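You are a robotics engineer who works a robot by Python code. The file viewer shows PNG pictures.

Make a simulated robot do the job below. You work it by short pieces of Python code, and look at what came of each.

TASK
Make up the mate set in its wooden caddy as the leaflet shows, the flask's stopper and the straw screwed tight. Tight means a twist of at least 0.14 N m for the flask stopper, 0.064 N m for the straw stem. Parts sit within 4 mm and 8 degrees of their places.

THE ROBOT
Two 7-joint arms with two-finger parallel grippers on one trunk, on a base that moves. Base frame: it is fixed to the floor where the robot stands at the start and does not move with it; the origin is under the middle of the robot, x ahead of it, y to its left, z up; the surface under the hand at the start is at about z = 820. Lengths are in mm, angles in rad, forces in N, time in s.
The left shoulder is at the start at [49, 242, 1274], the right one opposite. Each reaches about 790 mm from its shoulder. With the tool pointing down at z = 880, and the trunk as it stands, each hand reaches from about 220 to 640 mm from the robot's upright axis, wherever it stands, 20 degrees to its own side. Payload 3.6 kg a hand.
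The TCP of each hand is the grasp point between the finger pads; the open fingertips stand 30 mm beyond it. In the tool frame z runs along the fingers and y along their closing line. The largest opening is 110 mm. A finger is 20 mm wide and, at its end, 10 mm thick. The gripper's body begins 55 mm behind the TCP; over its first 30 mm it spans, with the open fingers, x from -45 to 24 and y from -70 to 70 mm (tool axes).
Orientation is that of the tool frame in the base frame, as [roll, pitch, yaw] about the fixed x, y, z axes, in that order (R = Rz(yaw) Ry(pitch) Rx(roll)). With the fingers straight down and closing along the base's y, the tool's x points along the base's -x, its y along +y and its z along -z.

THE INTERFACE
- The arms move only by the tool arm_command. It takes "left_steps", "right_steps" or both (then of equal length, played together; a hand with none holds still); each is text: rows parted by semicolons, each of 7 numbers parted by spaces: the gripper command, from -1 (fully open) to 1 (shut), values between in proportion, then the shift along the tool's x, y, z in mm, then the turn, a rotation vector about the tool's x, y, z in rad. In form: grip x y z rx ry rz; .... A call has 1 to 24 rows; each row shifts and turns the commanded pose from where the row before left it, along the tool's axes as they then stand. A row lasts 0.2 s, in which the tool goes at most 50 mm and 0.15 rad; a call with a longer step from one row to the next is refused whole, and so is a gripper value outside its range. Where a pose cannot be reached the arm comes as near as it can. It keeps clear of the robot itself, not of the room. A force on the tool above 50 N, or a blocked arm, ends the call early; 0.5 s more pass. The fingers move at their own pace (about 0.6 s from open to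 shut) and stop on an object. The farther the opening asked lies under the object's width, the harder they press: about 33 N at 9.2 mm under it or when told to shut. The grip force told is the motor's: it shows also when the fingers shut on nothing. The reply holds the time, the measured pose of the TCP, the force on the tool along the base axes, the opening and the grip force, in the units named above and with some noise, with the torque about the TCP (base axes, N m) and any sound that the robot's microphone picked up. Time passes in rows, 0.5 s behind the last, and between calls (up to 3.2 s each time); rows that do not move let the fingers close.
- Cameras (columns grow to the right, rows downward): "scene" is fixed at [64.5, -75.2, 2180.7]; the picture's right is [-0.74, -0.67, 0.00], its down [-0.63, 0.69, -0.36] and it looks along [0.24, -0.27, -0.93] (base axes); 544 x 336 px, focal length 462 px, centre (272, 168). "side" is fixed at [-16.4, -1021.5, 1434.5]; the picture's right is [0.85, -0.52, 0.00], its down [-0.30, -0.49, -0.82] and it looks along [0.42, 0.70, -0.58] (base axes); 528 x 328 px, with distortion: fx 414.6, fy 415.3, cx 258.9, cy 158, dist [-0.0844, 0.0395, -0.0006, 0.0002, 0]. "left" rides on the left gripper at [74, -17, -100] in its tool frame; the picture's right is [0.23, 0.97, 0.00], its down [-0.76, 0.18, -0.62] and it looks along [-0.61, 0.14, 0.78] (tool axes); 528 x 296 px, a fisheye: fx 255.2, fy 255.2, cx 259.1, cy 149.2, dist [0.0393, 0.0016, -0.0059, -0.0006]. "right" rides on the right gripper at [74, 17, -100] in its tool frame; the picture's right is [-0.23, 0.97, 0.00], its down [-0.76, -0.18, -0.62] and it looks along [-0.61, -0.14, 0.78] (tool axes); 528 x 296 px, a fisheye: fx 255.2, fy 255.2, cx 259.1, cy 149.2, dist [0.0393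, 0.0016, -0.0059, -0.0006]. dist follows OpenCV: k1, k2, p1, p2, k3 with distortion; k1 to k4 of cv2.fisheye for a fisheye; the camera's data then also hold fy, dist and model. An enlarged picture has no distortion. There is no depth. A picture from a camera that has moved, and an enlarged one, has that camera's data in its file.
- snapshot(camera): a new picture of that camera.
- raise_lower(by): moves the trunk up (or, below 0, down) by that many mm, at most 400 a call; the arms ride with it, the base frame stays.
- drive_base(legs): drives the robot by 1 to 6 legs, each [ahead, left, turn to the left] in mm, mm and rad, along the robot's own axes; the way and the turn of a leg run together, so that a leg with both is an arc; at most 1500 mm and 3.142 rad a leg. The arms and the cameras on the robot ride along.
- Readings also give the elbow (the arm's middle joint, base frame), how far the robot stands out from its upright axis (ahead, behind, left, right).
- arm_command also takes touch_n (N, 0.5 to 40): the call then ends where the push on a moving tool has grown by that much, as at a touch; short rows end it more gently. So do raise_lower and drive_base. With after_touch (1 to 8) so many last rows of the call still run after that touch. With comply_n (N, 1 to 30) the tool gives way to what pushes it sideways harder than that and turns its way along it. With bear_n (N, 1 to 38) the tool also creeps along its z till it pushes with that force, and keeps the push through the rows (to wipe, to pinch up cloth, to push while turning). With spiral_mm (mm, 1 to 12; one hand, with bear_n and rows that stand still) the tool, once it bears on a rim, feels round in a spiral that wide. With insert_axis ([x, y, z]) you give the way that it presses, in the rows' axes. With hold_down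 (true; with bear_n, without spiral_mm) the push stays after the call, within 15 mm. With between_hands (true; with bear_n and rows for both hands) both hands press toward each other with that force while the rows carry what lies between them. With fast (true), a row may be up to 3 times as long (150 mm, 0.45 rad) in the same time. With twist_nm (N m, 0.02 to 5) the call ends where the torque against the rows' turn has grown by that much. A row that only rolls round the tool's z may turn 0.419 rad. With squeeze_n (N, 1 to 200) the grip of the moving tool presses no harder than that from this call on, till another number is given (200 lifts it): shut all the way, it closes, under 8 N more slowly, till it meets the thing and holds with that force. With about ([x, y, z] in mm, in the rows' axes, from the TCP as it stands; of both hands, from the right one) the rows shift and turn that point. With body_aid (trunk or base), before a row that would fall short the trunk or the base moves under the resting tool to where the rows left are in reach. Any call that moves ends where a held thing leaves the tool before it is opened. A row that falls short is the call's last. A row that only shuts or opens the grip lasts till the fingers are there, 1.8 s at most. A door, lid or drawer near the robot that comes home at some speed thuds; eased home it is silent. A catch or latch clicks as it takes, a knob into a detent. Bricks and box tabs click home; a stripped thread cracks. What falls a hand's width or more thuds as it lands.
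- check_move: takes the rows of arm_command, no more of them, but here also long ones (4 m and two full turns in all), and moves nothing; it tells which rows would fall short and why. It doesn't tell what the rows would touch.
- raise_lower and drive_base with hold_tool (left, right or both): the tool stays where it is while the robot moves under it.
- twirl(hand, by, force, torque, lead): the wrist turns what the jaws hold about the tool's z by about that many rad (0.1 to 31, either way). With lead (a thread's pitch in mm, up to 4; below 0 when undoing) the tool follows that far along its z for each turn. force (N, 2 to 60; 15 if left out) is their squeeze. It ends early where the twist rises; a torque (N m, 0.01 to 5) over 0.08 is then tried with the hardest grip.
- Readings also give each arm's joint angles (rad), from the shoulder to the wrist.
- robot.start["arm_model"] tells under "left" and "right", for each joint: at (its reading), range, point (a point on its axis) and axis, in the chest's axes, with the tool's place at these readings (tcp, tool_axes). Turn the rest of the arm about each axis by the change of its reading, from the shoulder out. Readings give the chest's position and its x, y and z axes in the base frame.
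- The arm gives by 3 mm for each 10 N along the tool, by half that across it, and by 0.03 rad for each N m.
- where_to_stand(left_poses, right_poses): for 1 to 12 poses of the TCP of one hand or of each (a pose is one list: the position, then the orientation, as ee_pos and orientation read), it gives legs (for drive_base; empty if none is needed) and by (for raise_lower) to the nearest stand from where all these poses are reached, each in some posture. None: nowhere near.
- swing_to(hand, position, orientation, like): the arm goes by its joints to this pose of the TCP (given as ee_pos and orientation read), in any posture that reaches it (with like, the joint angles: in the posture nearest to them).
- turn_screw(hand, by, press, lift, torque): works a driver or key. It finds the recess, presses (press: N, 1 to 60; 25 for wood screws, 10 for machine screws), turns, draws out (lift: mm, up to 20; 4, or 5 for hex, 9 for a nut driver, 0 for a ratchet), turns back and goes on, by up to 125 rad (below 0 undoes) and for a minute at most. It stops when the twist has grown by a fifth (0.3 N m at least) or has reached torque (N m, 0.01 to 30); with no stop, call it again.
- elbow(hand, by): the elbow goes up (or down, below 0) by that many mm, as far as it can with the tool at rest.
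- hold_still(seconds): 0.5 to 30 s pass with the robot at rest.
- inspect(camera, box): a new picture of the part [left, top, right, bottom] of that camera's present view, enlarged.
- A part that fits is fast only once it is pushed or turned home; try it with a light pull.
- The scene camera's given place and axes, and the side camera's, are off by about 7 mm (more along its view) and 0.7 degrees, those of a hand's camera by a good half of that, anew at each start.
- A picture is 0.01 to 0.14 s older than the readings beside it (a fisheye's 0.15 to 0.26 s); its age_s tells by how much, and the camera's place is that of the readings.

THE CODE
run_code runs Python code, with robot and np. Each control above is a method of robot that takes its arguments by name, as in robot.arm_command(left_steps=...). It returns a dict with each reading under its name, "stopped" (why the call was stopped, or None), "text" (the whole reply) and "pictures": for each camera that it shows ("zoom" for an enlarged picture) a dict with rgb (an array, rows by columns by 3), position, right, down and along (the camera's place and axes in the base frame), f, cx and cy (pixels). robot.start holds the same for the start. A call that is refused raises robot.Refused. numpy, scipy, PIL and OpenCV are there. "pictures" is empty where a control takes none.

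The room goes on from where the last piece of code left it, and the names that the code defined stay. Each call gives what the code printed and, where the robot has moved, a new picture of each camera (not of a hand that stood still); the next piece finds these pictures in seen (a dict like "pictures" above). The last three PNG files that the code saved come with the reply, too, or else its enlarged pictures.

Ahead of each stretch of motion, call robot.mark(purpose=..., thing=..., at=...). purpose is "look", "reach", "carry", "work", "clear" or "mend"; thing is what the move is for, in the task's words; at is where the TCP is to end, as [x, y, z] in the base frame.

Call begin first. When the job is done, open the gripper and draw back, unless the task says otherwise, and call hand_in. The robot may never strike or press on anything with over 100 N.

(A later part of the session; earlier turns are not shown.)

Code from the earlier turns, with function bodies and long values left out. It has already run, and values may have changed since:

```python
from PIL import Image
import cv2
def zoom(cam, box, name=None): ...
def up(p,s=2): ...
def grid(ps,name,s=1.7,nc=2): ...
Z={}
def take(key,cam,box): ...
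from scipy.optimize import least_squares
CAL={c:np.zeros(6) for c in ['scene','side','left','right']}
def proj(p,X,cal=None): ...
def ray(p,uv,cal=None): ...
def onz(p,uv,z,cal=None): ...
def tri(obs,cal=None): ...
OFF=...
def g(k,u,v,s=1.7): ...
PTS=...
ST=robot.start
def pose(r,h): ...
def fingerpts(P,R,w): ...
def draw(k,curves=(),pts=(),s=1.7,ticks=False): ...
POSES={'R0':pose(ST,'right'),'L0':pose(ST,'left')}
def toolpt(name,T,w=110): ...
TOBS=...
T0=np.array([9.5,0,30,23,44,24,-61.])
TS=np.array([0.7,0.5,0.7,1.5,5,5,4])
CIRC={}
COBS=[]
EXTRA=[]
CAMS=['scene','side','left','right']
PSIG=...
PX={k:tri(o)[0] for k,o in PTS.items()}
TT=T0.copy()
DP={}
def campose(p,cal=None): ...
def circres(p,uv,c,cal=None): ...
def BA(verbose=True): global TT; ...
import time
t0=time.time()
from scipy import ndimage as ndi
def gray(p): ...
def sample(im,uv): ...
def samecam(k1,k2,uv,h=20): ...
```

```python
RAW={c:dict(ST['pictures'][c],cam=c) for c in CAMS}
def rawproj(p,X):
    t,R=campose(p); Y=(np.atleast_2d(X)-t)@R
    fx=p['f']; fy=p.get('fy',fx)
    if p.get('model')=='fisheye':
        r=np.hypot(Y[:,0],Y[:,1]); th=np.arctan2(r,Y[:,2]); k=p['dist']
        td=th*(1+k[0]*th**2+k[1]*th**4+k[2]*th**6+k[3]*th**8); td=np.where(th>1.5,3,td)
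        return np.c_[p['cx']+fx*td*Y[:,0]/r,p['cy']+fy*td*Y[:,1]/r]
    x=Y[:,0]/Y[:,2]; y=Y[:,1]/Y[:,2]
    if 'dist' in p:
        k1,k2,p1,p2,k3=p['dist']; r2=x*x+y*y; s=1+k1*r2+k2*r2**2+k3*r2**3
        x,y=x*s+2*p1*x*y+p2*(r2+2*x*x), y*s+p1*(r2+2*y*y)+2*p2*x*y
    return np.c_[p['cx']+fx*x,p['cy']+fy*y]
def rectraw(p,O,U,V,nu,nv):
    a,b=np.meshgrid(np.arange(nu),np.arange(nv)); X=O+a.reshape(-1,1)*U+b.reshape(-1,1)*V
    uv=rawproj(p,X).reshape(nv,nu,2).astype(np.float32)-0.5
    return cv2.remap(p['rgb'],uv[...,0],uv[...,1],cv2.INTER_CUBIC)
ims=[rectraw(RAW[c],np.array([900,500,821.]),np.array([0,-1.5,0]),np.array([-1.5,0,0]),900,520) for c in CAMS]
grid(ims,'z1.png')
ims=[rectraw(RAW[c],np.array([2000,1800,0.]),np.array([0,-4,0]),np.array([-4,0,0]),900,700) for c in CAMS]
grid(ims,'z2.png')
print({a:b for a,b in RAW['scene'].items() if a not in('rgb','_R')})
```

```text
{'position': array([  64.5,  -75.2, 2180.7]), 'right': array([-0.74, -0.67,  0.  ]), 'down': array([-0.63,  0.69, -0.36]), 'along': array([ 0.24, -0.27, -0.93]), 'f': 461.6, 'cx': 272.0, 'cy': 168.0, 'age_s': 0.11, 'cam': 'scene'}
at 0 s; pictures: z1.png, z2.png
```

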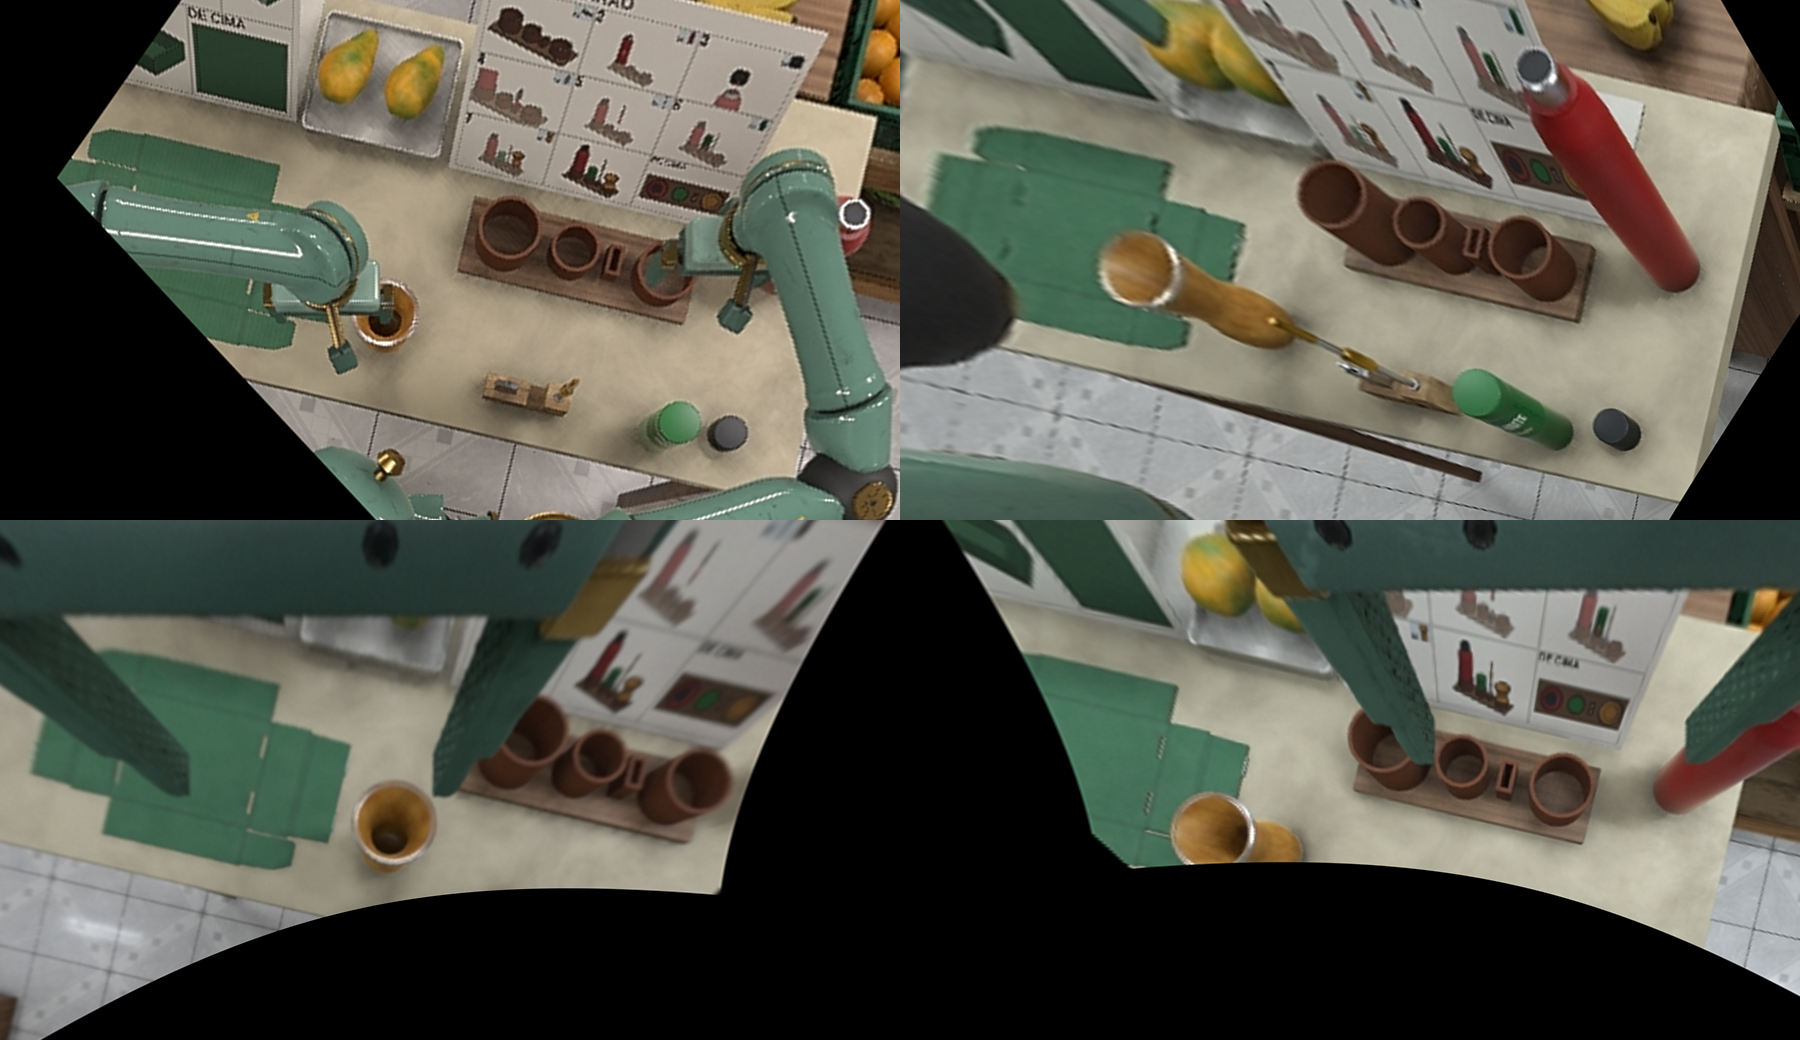

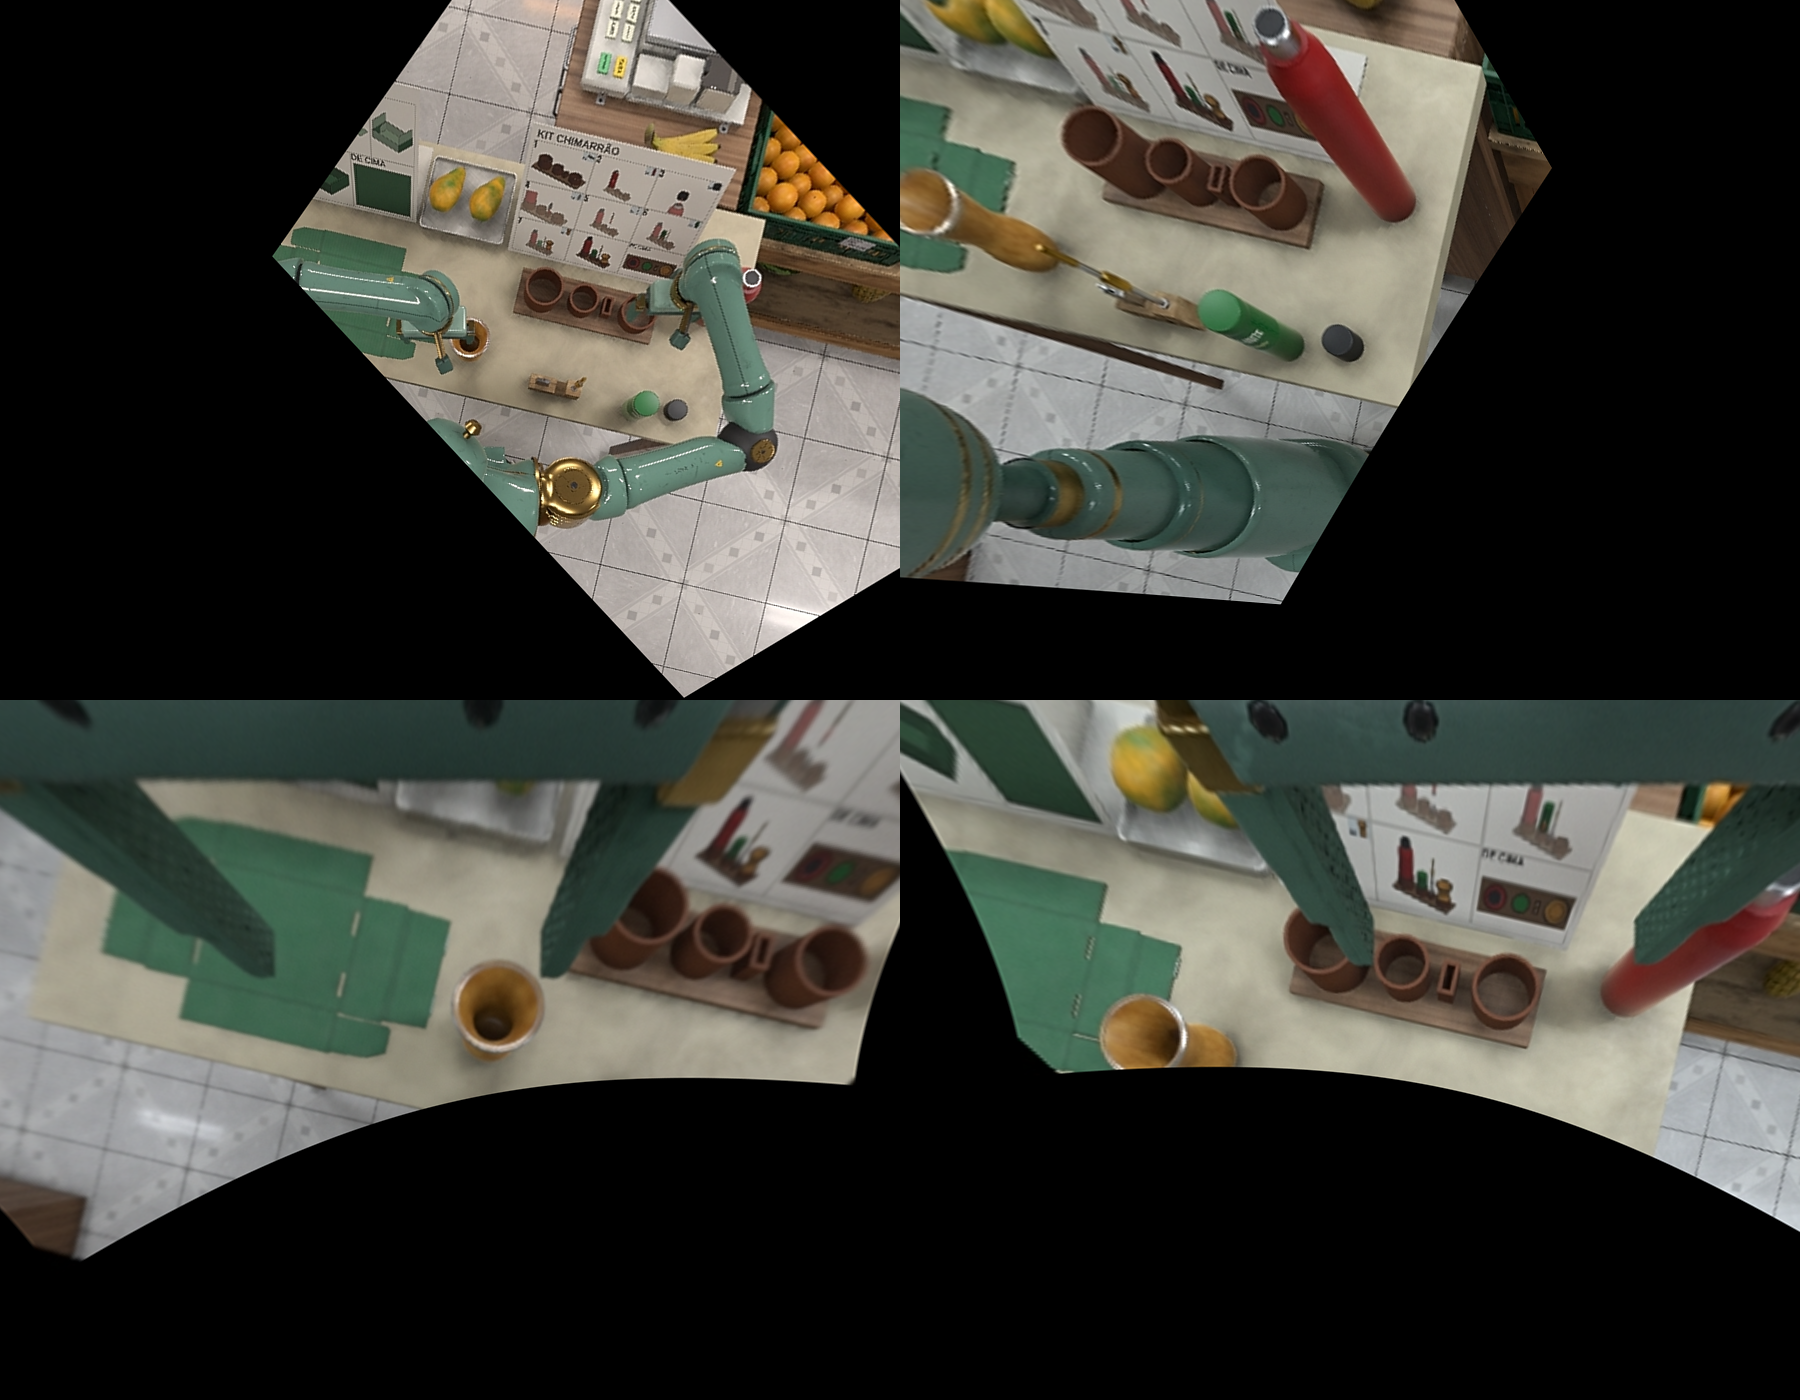

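```python
for c,k in (('scene','sc_leaf'),('side','sd_leaf')):
    for a in ('right','down','along'): RAW[c][a]=Z[k][a]
    RAW[c].pop('_R',None)
CURPOSE={'left':'L0','right':'R0'}
def zat(key,cam,X,size):
    p=RAW[cam]; X=np.array(X,float); uv=rawproj(p,X)[0]; H,W=p['rgb'].shape[:2]
    d=np.linalg.norm(X-campose(p)[0]); h=max(size/d*p['f']/2,27 if cam in('scene','side') else 24)
    w=h*(W/H if cam in('scene','side') else 1)
    if not(0<=uv[0]<W and -h*0.7<=uv[1]<H): return None
    box=[int(max(0,uv[0]-w)),int(max(0,uv[1]-h)),int(min(W,uv[0]+w)),int(min(H,uv[1]+h))]
    q=take(key,cam,box)
    if cam in CURPOSE: q['pose']=CURPOSE[cam]
    return q
def patch(p,X,U,V,n=100,res=0.5):
    a,b=np.meshgrid((np.arange(n)-(n-1)/2)*res,(np.arange(n)-(n-1)/2)*res)
    uv=proj(p,X+a.reshape(-1,1)*U+b.reshape(-1,1)*V).reshape(n,n,2).astype(np.float32)-0.5
    return cv2.remap(p['rgb'],uv[...,0],uv[...,1],cv2.INTER_CUBIC)
def band(im):
    a=np.log(im.astype(np.float32).mean(2)+20); return cv2.GaussianBlur(a,(0,0),1.8)-cv2.GaussianBlur(a,(0,0),7)
def match(a,b,m=20):
    A=band(a)[m:-m,m:-m]; B=band(b); r=cv2.matchTemplate(B,A,cv2.TM_CCOEFF_NORMED)
    j,i=np.unravel_index(r.argmax(),r.shape)
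    if not(0<i<2*m and 0<j<2*m): return 0,np.zeros(2)
    gx=(r[j,i+1]-r[j,i-1])/2; gy=(r[j+1,i]-r[j-1,i])/2
    Hs=np.array([[r[j,i+1]+r[j,i-1]-2*r[j,i],(r[j+1,i+1]+r[j-1,i-1]-r[j+1,i-1]-r[j-1,i+1])/4],[0,r[j+1,i]+r[j-1,i]-2*r[j,i]]]); Hs[1,0]=Hs[0,1]
    return float(r.max()),np.array([i-m,j-m])-np.linalg.solve(Hs,[gx,gy])
LU=PX['leafTR']-PX['leafTL']; LU/=np.linalg.norm(LU); LV=PX['leafX22']-PX['leafTR']; LV-=LU*(LV@LU); LV/=np.linalg.norm(LV)
print(LU,LV)
FEAT={}
for i,(a,b) in enumerate([(70,48),(-65,48),(-195,48),(-145,10),(20,8),(65,-35),(-65,-35),(-195,-35),(-195,-130),(-65,-130),(65,-130),(125,-165),(-240,-185),(-130,-185)]):
    FEAT['lf%d'%i]=(PX['leafX22']+a*LU+b*LV,LU,LV)
TU=np.array([0,-1.,0]);TV=np.array([-1.,0,0])
for i,(x,y) in enumerate([(652,83),(565,-18),(390,65),(697,357),(590,85)]): FEAT['cd%d'%i]=(np.array([x,y,822.]),TU,TV)
rows=[]
for n,(X,U,V) in FEAT.items():
    row=[]
    for c in CAMS:
        q=zat(n+'_'+c,c,X,110)
        row.append(patch(q,X,U,V,160) if q else np.zeros((160,160,3),np.uint8))
    rows.append(np.vstack(row))
grid(rows,'z1.png',nc=10)
```

```text
[-0.23 -0.97 -0.01] [-0.47  0.11 -0.88]
at 0 s; pictures: z1.png
```

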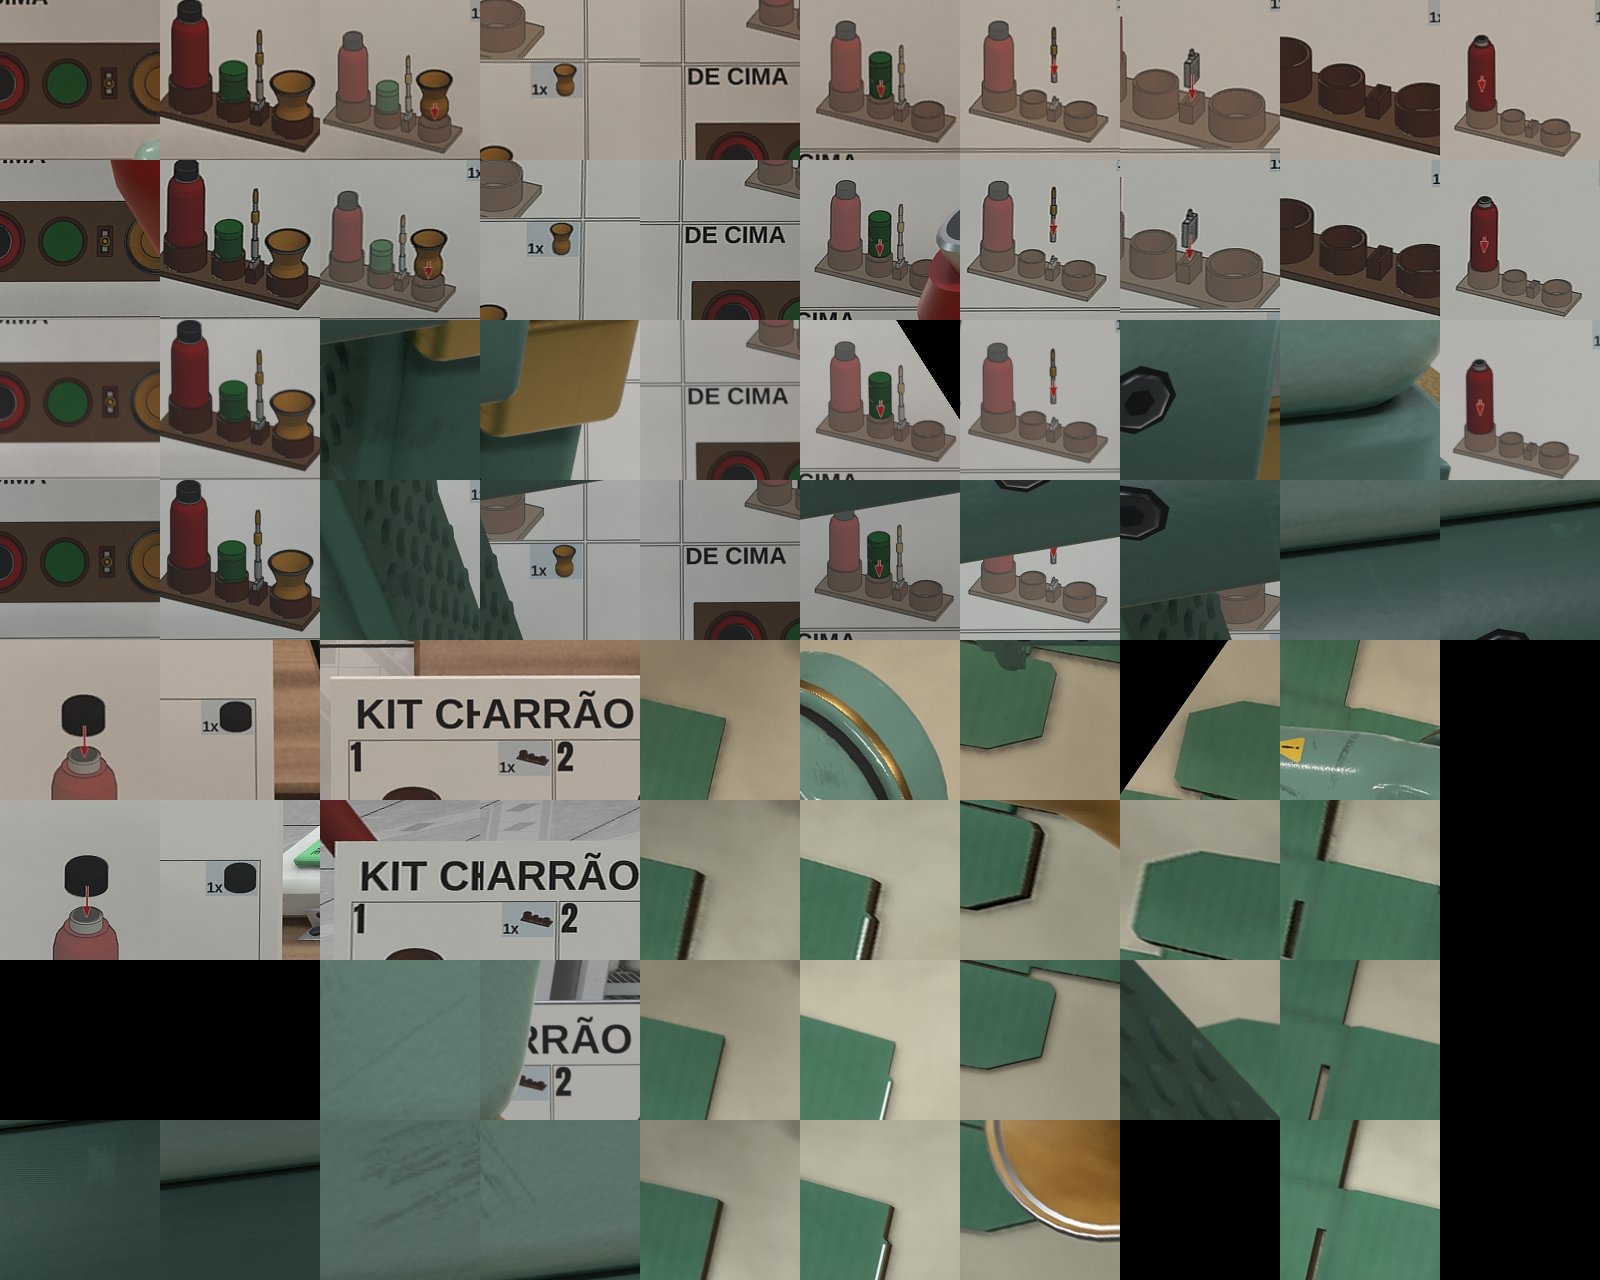

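```python
def greenify(im):
    a=im.astype(np.float32); v=np.clip((a[...,1]-a[...,0]),0,None); v=np.clip(v/np.percentile(v,90),0,0.85)
    return np.repeat((np.exp(v*1.5)*40-20)[...,None],3,2)
def rematch():
    for n,(X,U,V) in FEAT.items():
        cs=[c for c in CAMS if n+'_'+c in Z]
        ref='left' if n in('cd1','cd4') else 'scene'
        X=PX.get(n,X)
        P={c:patch(Z[n+'_'+c],X,U,V,160) for c in cs}
        if n[:2]=='cd': P={c:greenify(v) for c,v in P.items()}
        o=[];txt=n
        for c in cs:
            sc,d=match(P[ref],P[c],45 if n[:2]=='cd' else 35)
            txt+=' %s %.2f %s'%(c,sc,d*0.5)
            if sc>0.85: o.append((n+'_'+c,proj(Z[n+'_'+c],X+0.5*(d[0]*U+d[1]*V))[0]))
        print(txt)
        if len(o)>1: PTS[n]=o
rematch()
for k in ['leafTL','leafTR','leafX11','leafX12','leafX21','leafX22','leafBL','hole','card1','blk_fp']: PTS.pop(k,None)
s=BA()
for k in PTS: print(k,PX[k])
```

```text
lf0 scene 1.00 [-0.   -0.01] side 0.99 [-2.03 -1.07] left 0.97 [ 0.58 -0.61] right 0.99 [-1.   -0.68]
lf1 scene 1.00 [ 0. -0.] side 0.98 [-2.28 -0.82] left 0.99 [-0.   -0.21] right 0.99 [-0.79 -0.14]
lf2 scene 1.00 [ 0. -0.] side 0.99 [-2.93 -0.37] left 0.18 [-15.22   5.71] right 0.00 [0. 0.]
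lf3 scene 1.00 [ 0. -0.] side 0.98 [-1.84 -0.49] left 0.00 [0. 0.] right 0.98 [-0.36  0.55]
lf4 scene 1.00 [0. 0.] side 0.97 [-1.3  -0.83] left 0.98 [ 0.05 -0.16] right 0.98 [-0.86 -0.28]
lf5 scene 1.00 [-0. -0.] side 0.99 [-0.45 -0.62] left 0.85 [-0.25  0.16] right 0.98 [-0.9  -0.17]
lf6 scene 1.00 [ 0. -0.] side 0.98 [-0.38 -0.3 ] left 0.99 [-0.41  0.57] right 0.52 [-0.34  0.55]
lf7 scene 1.00 [-0. -0.] side 0.99 [-1.08 -0.04] left 0.28 [-12.86   0.86] right 0.27 [-16.04 -15.26]
lf8 scene 1.00 [-0. -0.] side 0.99 [0.8  0.61] left 0.00 [0. 0.] right 0.26 [15.41 -4.18]
lf9 scene 1.00 [0.   0.01] side 0.97 [1.27 0.31] left 0.98 [-1.    1.79] right 0.00 [0. 0.]
lf10 scene 1.00 [-0.  0.] side 0.99 [1.44 0.23] right 0.14 [-0.48 -3.13]
lf11 scene 1.00 [ 0. -0.] side 0.90 [2.2  0.53] right 0.27 [ -6.64 -13.78]
lf12 scene 1.00 [0. 0.] side 0.96 [2.1  1.04] left 0.00 [0. 0.] right 0.16 [-14.32 -14.72]
lf13 scene 1.00 [0. 0.] side 0.97 [2.42 0.86] left 0.88 [-1.01  2.81] right 0.20 [ 16.87 -16.05]
cd0 scene 1.00 [-0.  0.] side 0.99 [-15.02  -4.37] left 1.00 [-0.68 -1.44] right 0.99 [-3.64  0.24]
cd1 scene 0.00 [0. 0.] side 0.99 [-11.65  -2.08] left 1.00 [-0.  0.] right 0.99 [-2.8   1.27]
cd2 scene 1.00 [-0. -0.] side 0.99 [-10.62  -0.69] left 1.00 [-0.53  0.16] right 0.42 [-5.62  2.88]
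cd3 scene 1.00 [0. 0.] side 0.96 [-21.31  -4.85] left 0.61 [ 5.42 -3.08]
cd4 scene 0.82 [0.7  1.01] side 0.99 [-13.06  -2.35] left 1.00 [-0. -0.] right 0.99 [-2.1   1.84]
scene [ 2.   -5.67 -0.75] [-0.24 -0.38 -0.87]
side [-1.12  2.28 -1.04] [0.02 0.15 0.62]
left [-6.85 -0.56 -0.57] [-0.12  0.15  0.22]
right [ 1.62  0.54 -6.47] [-0.31 -0.14 -0.11]
T [  9.71   0.59  30.16  23.08  45.85  25.15 -63.52] DP {'R0': array([ 0.23,  0.13, -0.07]), 'L0': array([-0.22, -0.05,  0.03])}
big: [('slot_nm sd_caddy', 1.8), ('R0p-+ sd_lfing', 1.3)]
slot_fm [ 517.85 -424.3   862.4 ]
slot_fp [ 522.88 -403.7   863.08]
slot_np [ 480.42 -394.45  863.85]
slot_nm [ 475.8  -414.91  862.97]
stemtop [ 298.05 -327.74  990.12]
filtertop [ 315.37 -253.17  885.75]
flasktop [ 498.11 -663.84 1045.86]
tintop [ 253.16 -483.14  930.28]
stoptop [ 250.73 -585.31  846.08]
blk_np [ 304.7  -219.68  842.64]
sblk_fp [ 319.34 -315.4   864.94]
sblk_np [ 284.82 -306.03  866.63]
sblk_nm [ 276.89 -340.82  864.98]
leafG [ 594.75 -503.27  864.23]
lf0 [ 594.01 -509.93  865.72]
lf1 [ 624.7  -378.04  865.8 ]
lf2 [ 654.19 -250.86  865.75]
lf3 [ 661.12 -304.31  898.52]
lf4 [ 624.61 -465.88  900.19]
lf5 [ 635.16 -515.01  937.04]
lf6 [ 664.68 -388.02  937.13]
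lf7 [ 694.21 -260.66  937.27]
lf8 [ 740.03 -271.84 1019.32]
lf9 [ 710.47 -399.23 1019.12]
lf10 [ 680.8  -526.55 1019.03]
lf11 [ 684.08 -589.55 1049.09]
lf12 [ 777.09 -234.22 1066.83]
lf13 [ 751.85 -342.22 1066.8 ]
cd0 [652.08  86.7  822.72]
cd1 [564.3  -15.05 822.64]
cd2 [389.55  67.52 822.54]
cd3 [696.18 361.7  822.78]
cd4 [589.1   87.81 822.33]
at 0 s; pictures: none, as the robot has not moved
```

```python
def circ(c,n=90,a0=0,a1=2*np.pi):
    a=np.linspace(a0,a1,n); return np.c_[c[0]+c[3]*np.cos(a),c[1]+c[3]*np.sin(a),np.full(n,c[2])]
def edgesearch(p,X,Tn,k=4,pol=0,thr=4,Nw=None):
    a=proj(p,X); t=proj(p,X+0.1*Tn)-a; t/=np.linalg.norm(t,axis=1)[:,None]; nn=np.c_[t[:,1],-t[:,0]]
    if Nw is not None:
        o=proj(p,X+0.1*Nw)-a; nn*=np.sign((o*nn).sum(1))[:,None]
    s=np.arange(-k-2,k+2.01,0.25); H,W=p['rgb'].shape[:2]
    prof=0
    for dt in (-1,0,1):
        uv=a[:,None]+nn[:,None]*s[None,:,None]+t[:,None]*dt
        prof=prof+np.stack([sample(p['rgb'][...,ch].astype(np.float32),uv) for ch in range(3)],-1)/3
    gd=ndi.gaussian_filter1d(prof,2.5,axis=1,order=1)*4
    m=np.linalg.norm(gd,axis=2)/np.sqrt(3) if pol==0 else pol*gd.mean(2)
    m=m[:,8:-8]; s=s[8:-8]; i=m.argmax(1); ok=(m.max(1)>thr)&(i>0)&(i<len(s)-1)
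    uv=a+nn*s[i][:,None]; ok&=(uv[:,0]>3)&(uv[:,0]<W-3)&(uv[:,1]>3)&(uv[:,1]<H-3)
    return uv,ok
def cedges(p,c,k=4,pol=0,n=48,thr=4,arc=None):
    if arc is None: a=np.arange(n)*2*np.pi/n
    else:
        t=campose(p)[0]; a0=np.arctan2(t[1]-c[1],t[0]-c[0]); a=a0+np.radians(np.linspace(arc[0],arc[1],max(8,int(n*abs(arc[1]-arc[0])/360))))
    N=np.c_[np.cos(a),np.sin(a),0*a]; X=np.array(c[:3])+c[3]*N
    uv,ok=edgesearch(p,X,np.c_[-N[:,1],N[:,0],0*a],k,pol,thr,N); return uv[ok]
def fitcirc(c,keys,pol=0,ks=(7,4,2.5),arc=None,fix=(),thr=4,verbose=True,name=''):
    c=np.array(c,float); free=[i for i in range(4) if i not in fix]
    for k in ks:
        obs=[(kk,cedges(Z[kk],c,k,pol,thr=thr,arc=arc)) for kk in keys]; obs=[o for o in obs if len(o[1])]
        def f(x):
            cc=c.copy(); cc[free]=x; return np.concatenate([circres(Z[kk],uv,cc) for kk,uv in obs])
        c[free]=least_squares(f,c[free],loss='cauchy',f_scale=max(0.5,k/4)).x
    out=[];txt=''
    for kk,uv in obs:
        r=circres(Z[kk],uv,c); ok=np.abs(r)<1.5
        if ok.sum()>4: out.append((kk,uv[ok])); txt+=' %s %d %.2f'%(kk,ok.sum(),np.sqrt(np.mean(r[ok]**2)))
    if verbose: print(name,c,txt)
    return c,out
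init={'A':tri([g('sc_caddy',1146,911),g('sd_caddy',256,640)])[0],'B':tri([g('sc_caddy',1332,812),g('sd_caddy',326,759)])[0],'C':tri([g('sc_caddy',1570,670),g('sd_caddy',445,920)])[0],
'G':tri([g('sd_gourd',438,690),g('sc_gourd',1345,850)])[0],'F':PX['flasktop'],'T':PX['tintop'],'S':PX['stoptop']}
print(init)
for n,X in init.items():
    for c in CAMS: zat(n+'_'+c,c,X-[0,0,10],130)
for n,k,u,v in [('A','sc_caddy',1051,911),('A','sc_caddy',1061,911),('B','sc_caddy',1259,812),('B','sc_caddy',1270,812),('C','sc_caddy',1658,670),('C','sc_caddy',1647,670),('G','sc_gourd',1521,850),('F','sc_flask',1436,207),('F','sc_flask',1451,212),('T','sc_tin',427,301),('S','sc_tin',607,165)]:
    print(n,np.linalg.norm(onz(Z[k],g(k,u,v)[1],init[n][2])[0]-init[n]))
print([k for k in Z if k[1]=='_' and k[0].isupper()])
```

```text
{'A': array([ 535.35, -252.73,  891.6 ]), 'B': array([ 512.21, -350.  ,  876.23]), 'C': array([ 481.85, -482.88,  872.13]), 'G': array([402.19, -75.76, 932.58]), 'F': array([ 498.11, -663.84, 1045.86]), 'T': array([ 253.16, -483.14,  930.28]), 'S': array([ 250.73, -585.31,  846.08])}
A 44.189887675718374
A 39.525085729316096
B 34.944074572634385
B 29.68488305751459
C 42.98876699478108
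C 37.61417336296925
G 46.58665659902781
F 15.70265534021504
F 19.928800677850052
T 29.18113928615476
S 25.264920664569964
['A_scene', 'A_side', 'A_left', 'A_right', 'B_scene', 'B_side', 'B_left', 'B_right', 'C_scene', 'C_side', 'C_left', 'C_right', 'G_scene', 'G_side', 'G_left', 'G_right', 'F_scene', 'F_side', 'F_right', 'T_scene', 'T_side', 'S_scene', 'S_side']
at 0 s; pictures: 139_zoom.png, 140_zoom.png, 141_zoom.png
```

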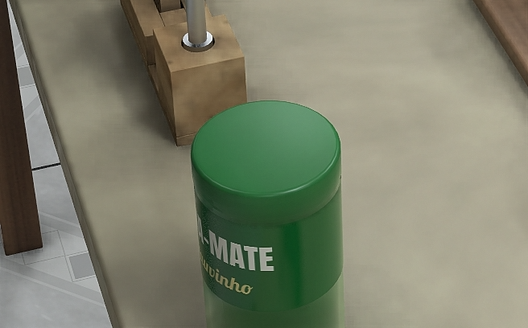

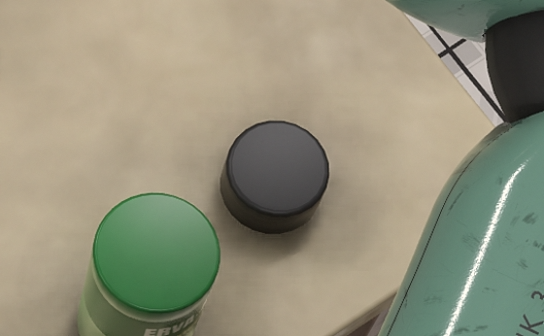

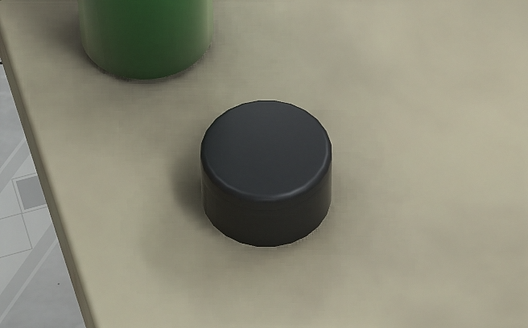

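```python
def keys(n): return [n+'_'+c for c in CAMS if n+'_'+c in Z]
COBS=[]
for n,r,pol in [('A',39.3,1),('B',29.7,1),('C',37.7,1),('F',15.7,1)]:
    c,o=fitcirc(list(init[n])+[r],keys(n),pol=pol,ks=(4,3,2),name=n); CIRC[n]=c; COBS+=[(n,k,uv) for k,uv in o]
for k in ['slot_fm','slot_fp','slot_np','slot_nm','leafG','tintop','stoptop','flasktop']: PTS.pop(k)
s=BA()
print(CIRC)
CIRC['G'],_=fitcirc(list(init['G']-[0,0,2])+[46.6],keys('G'),ks=(5,3,2),name='G')
CIRC['T'],_=fitcirc(list(init['T']-[0,0,1])+[29.1],keys('T'),ks=(4,3,2),arc=(95,265),name='T')
CIRC['S'],_=fitcirc(list(init['S']-[0,0,1])+[25.2],keys('S'),ks=(4,3,2),arc=(95,265),name='S')
CIRC['Sb'],_=fitcirc(list(init['S'][:2])+[820,25.2],keys('S'),ks=(8,4,2),arc=(-80,80),name='Sb')
grid([draw(k,[circ(CIRC[n])]+([circ(CIRC['Sb'])] if n=='S' else []),s=0.9) for n in 'ABCG' for k in keys(n)],'z1.png',nc=4)
grid([draw(k,[circ(CIRC[n])]+([circ(CIRC['Sb'])] if n=='S' else []),s=1.1) for n in 'FTS' for k in keys(n)],'z2.png',nc=3)
```

```text
A [ 535.6  -252.78  891.67   39.96]  A_scene 48 0.11 A_side 48 0.16 A_left 32 0.29 A_right 27 0.21
B [ 512.92 -349.98  876.64   29.97]  B_scene 48 0.21 B_side 48 0.09 B_left 48 0.39 B_right 48 0.28
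C [ 481.87 -483.08  873.74   37.96]  C_scene 32 0.38 C_side 48 0.16 C_left 48 0.25 C_right 48 0.20
F [ 497.95 -664.02 1046.02   15.88]  F_scene 48 0.31 F_side 48 0.11 F_right 20 0.19
scene [ 1.5  -5.07 -1.21] [-0.21 -0.35 -0.85]
side [-1.47  1.85 -1.23] [-0.    0.18  0.65]
left [-6.79 -0.73 -0.46] [-0.14  0.12  0.22]
right [ 1.69  0.67 -6.44] [-0.31 -0.18 -0.1 ]
T [  9.7    0.56  30.16  23.1   45.8   25.12 -63.49] DP {'R0': array([0.3 , 0.14, 0.05]), 'L0': array([-0.28, -0.06, -0.1 ])}
big: [('R0p-+ sd_lfing', 1.3)]
{'A': array([ 535.65, -253.  ,  891.66,   39.95]), 'B': array([ 512.96, -350.19,  876.66,   29.97]), 'C': array([ 481.84, -483.26,  873.81,   37.96]), 'F': array([ 497.85, -664.2 , 1046.18,   15.86])}
G [402.56 -75.43 931.25  47.05]  G_scene 21 0.66 G_side 32 0.55 G_left 25 0.60 G_right 35 0.62
T [ 252.78 -483.17  930.42   29.25]  T_scene 22 0.15 T_side 22 0.34
S [ 250.32 -585.31  845.94   25.53]  S_scene 22 0.17 S_side 22 0.24
Sb [ 250.31 -585.36  819.86   25.85]  S_scene 21 0.25 S_side 21 0.24
at 0 s; pictures: z1.png, z2.png
```

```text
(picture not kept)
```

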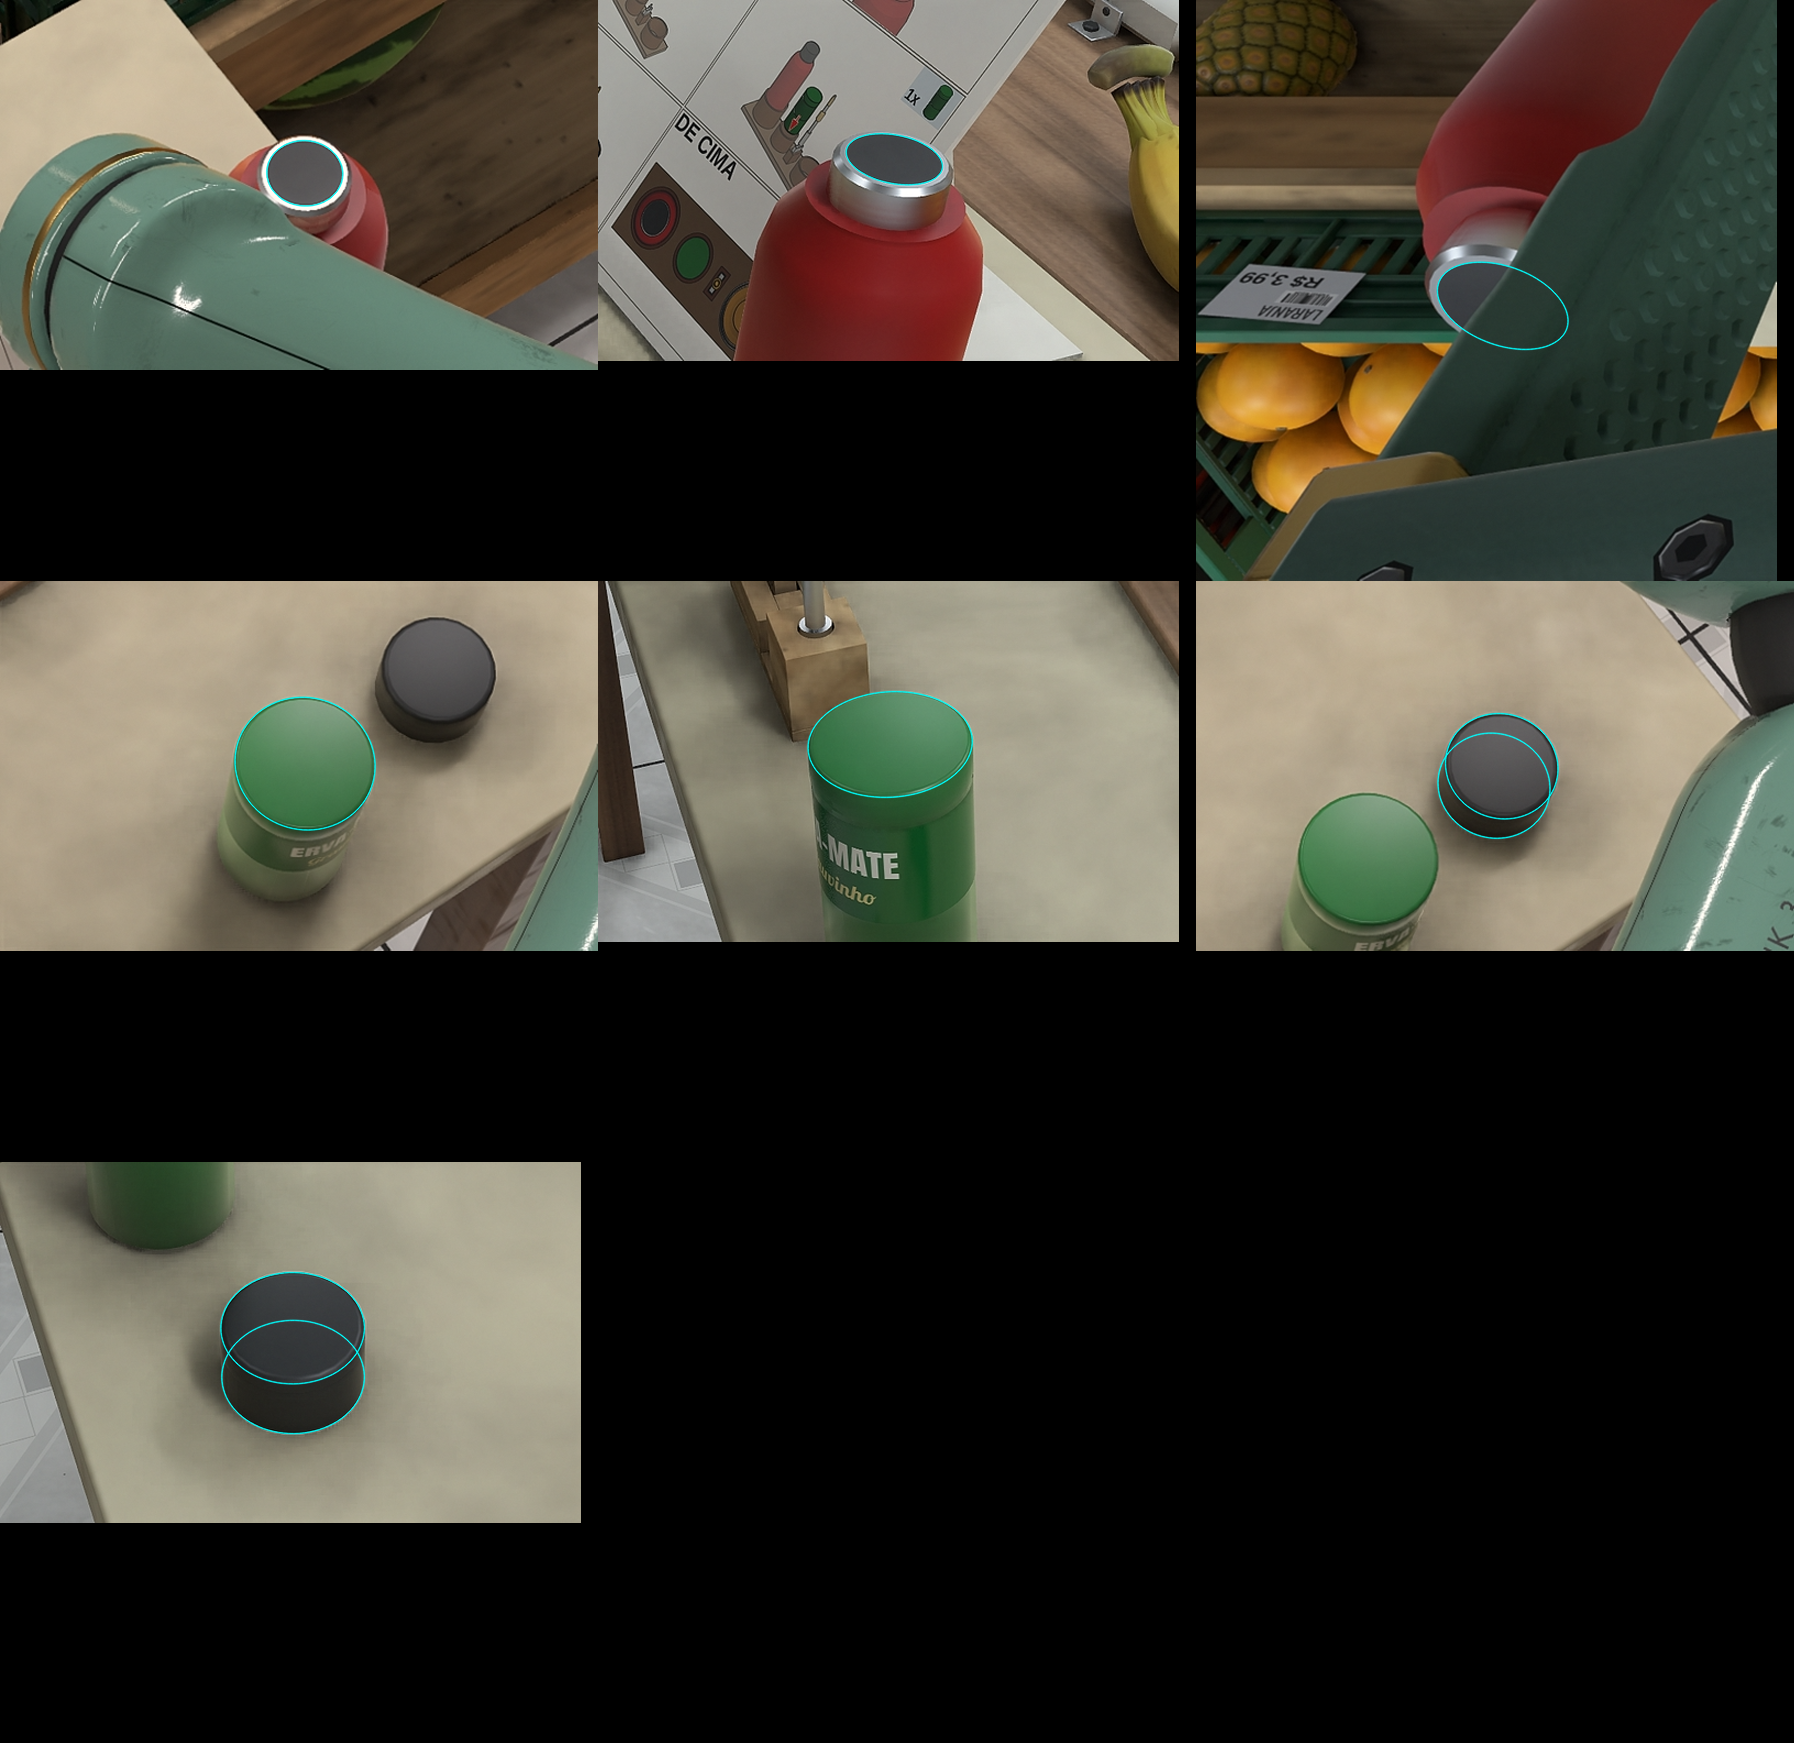

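```python
def elev(k,xy,z0,z1,hw,res=0.2,step=10):
    p=Z[k]; t=campose(p)[0]; d=np.array([xy[0]-t[0],xy[1]-t[1],0]); d/=np.linalg.norm(d); U=np.array([d[1],-d[0],0])
    us=np.arange(-hw,hw,res); zs=np.arange(z1,z0,-res); a,b=np.meshgrid(us,zs)
    X=np.array([xy[0],xy[1],0])+a.reshape(-1,1)*U+b.reshape(-1,1)*np.array([0,0,1.])
    uv=proj(p,X).reshape(len(zs),len(us),2).astype(np.float32)-0.5
    im=cv2.remap(p['rgb'],uv[...,0],uv[...,1],cv2.INTER_CUBIC); ov=im.copy()
    for z in range(int(np.ceil(z0/step))*step,int(z1),step):
        j=int(round((z1-z)/res)); cv2.line(ov,(0,j),(im.shape[1],j),(0,255,255),1); cv2.putText(im,str(z),(2,j-2),0,0.45,(255,255,0),1);cv2.putText(ov,str(z),(2,j-2),0,0.45,(255,255,0),1)
    for u in range(-int(hw/step)*step,int(hw)+1,step):
        i=int(round((u+hw)/res)); cv2.line(ov,(i,0),(i,im.shape[0]),(255,0,255) if u==0 else (0,255,255),1)
    return cv2.addWeighted(im,0.65,ov,0.35,0)
zat('fil_side','side',[315,-253,865],60);zat('fil_scene','scene',[315,-253,865],60);zat('fil_left','left',[315,-253,865],60)
zat('stem_side','side',[298,-328,925],130);zat('stem_scene','scene',[298,-328,925],60)
grid([elev('sd_flask',CIRC['F'],790,1070,50,0.28),elev('sd_tin',CIRC['T'],790,960,40,0.17),elev('sd_gourd',CIRC['G'],790,960,55,0.17)],'z1.png',nc=3)
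Image.fromarray(np.hstack([elev('stem_side',PX['stemtop'],820,1000,25,0.15),elev('l_caddy',PX['stemtop'],820,1000,25,0.15),elev('fil_side',PX['filtertop'],800,920,25,0.1),elev('l_caddy',PX['filtertop'],800,920,25,0.1)])).save('z2.png')
```

```text
at 0 s; pictures: z1.png, z2.png
```

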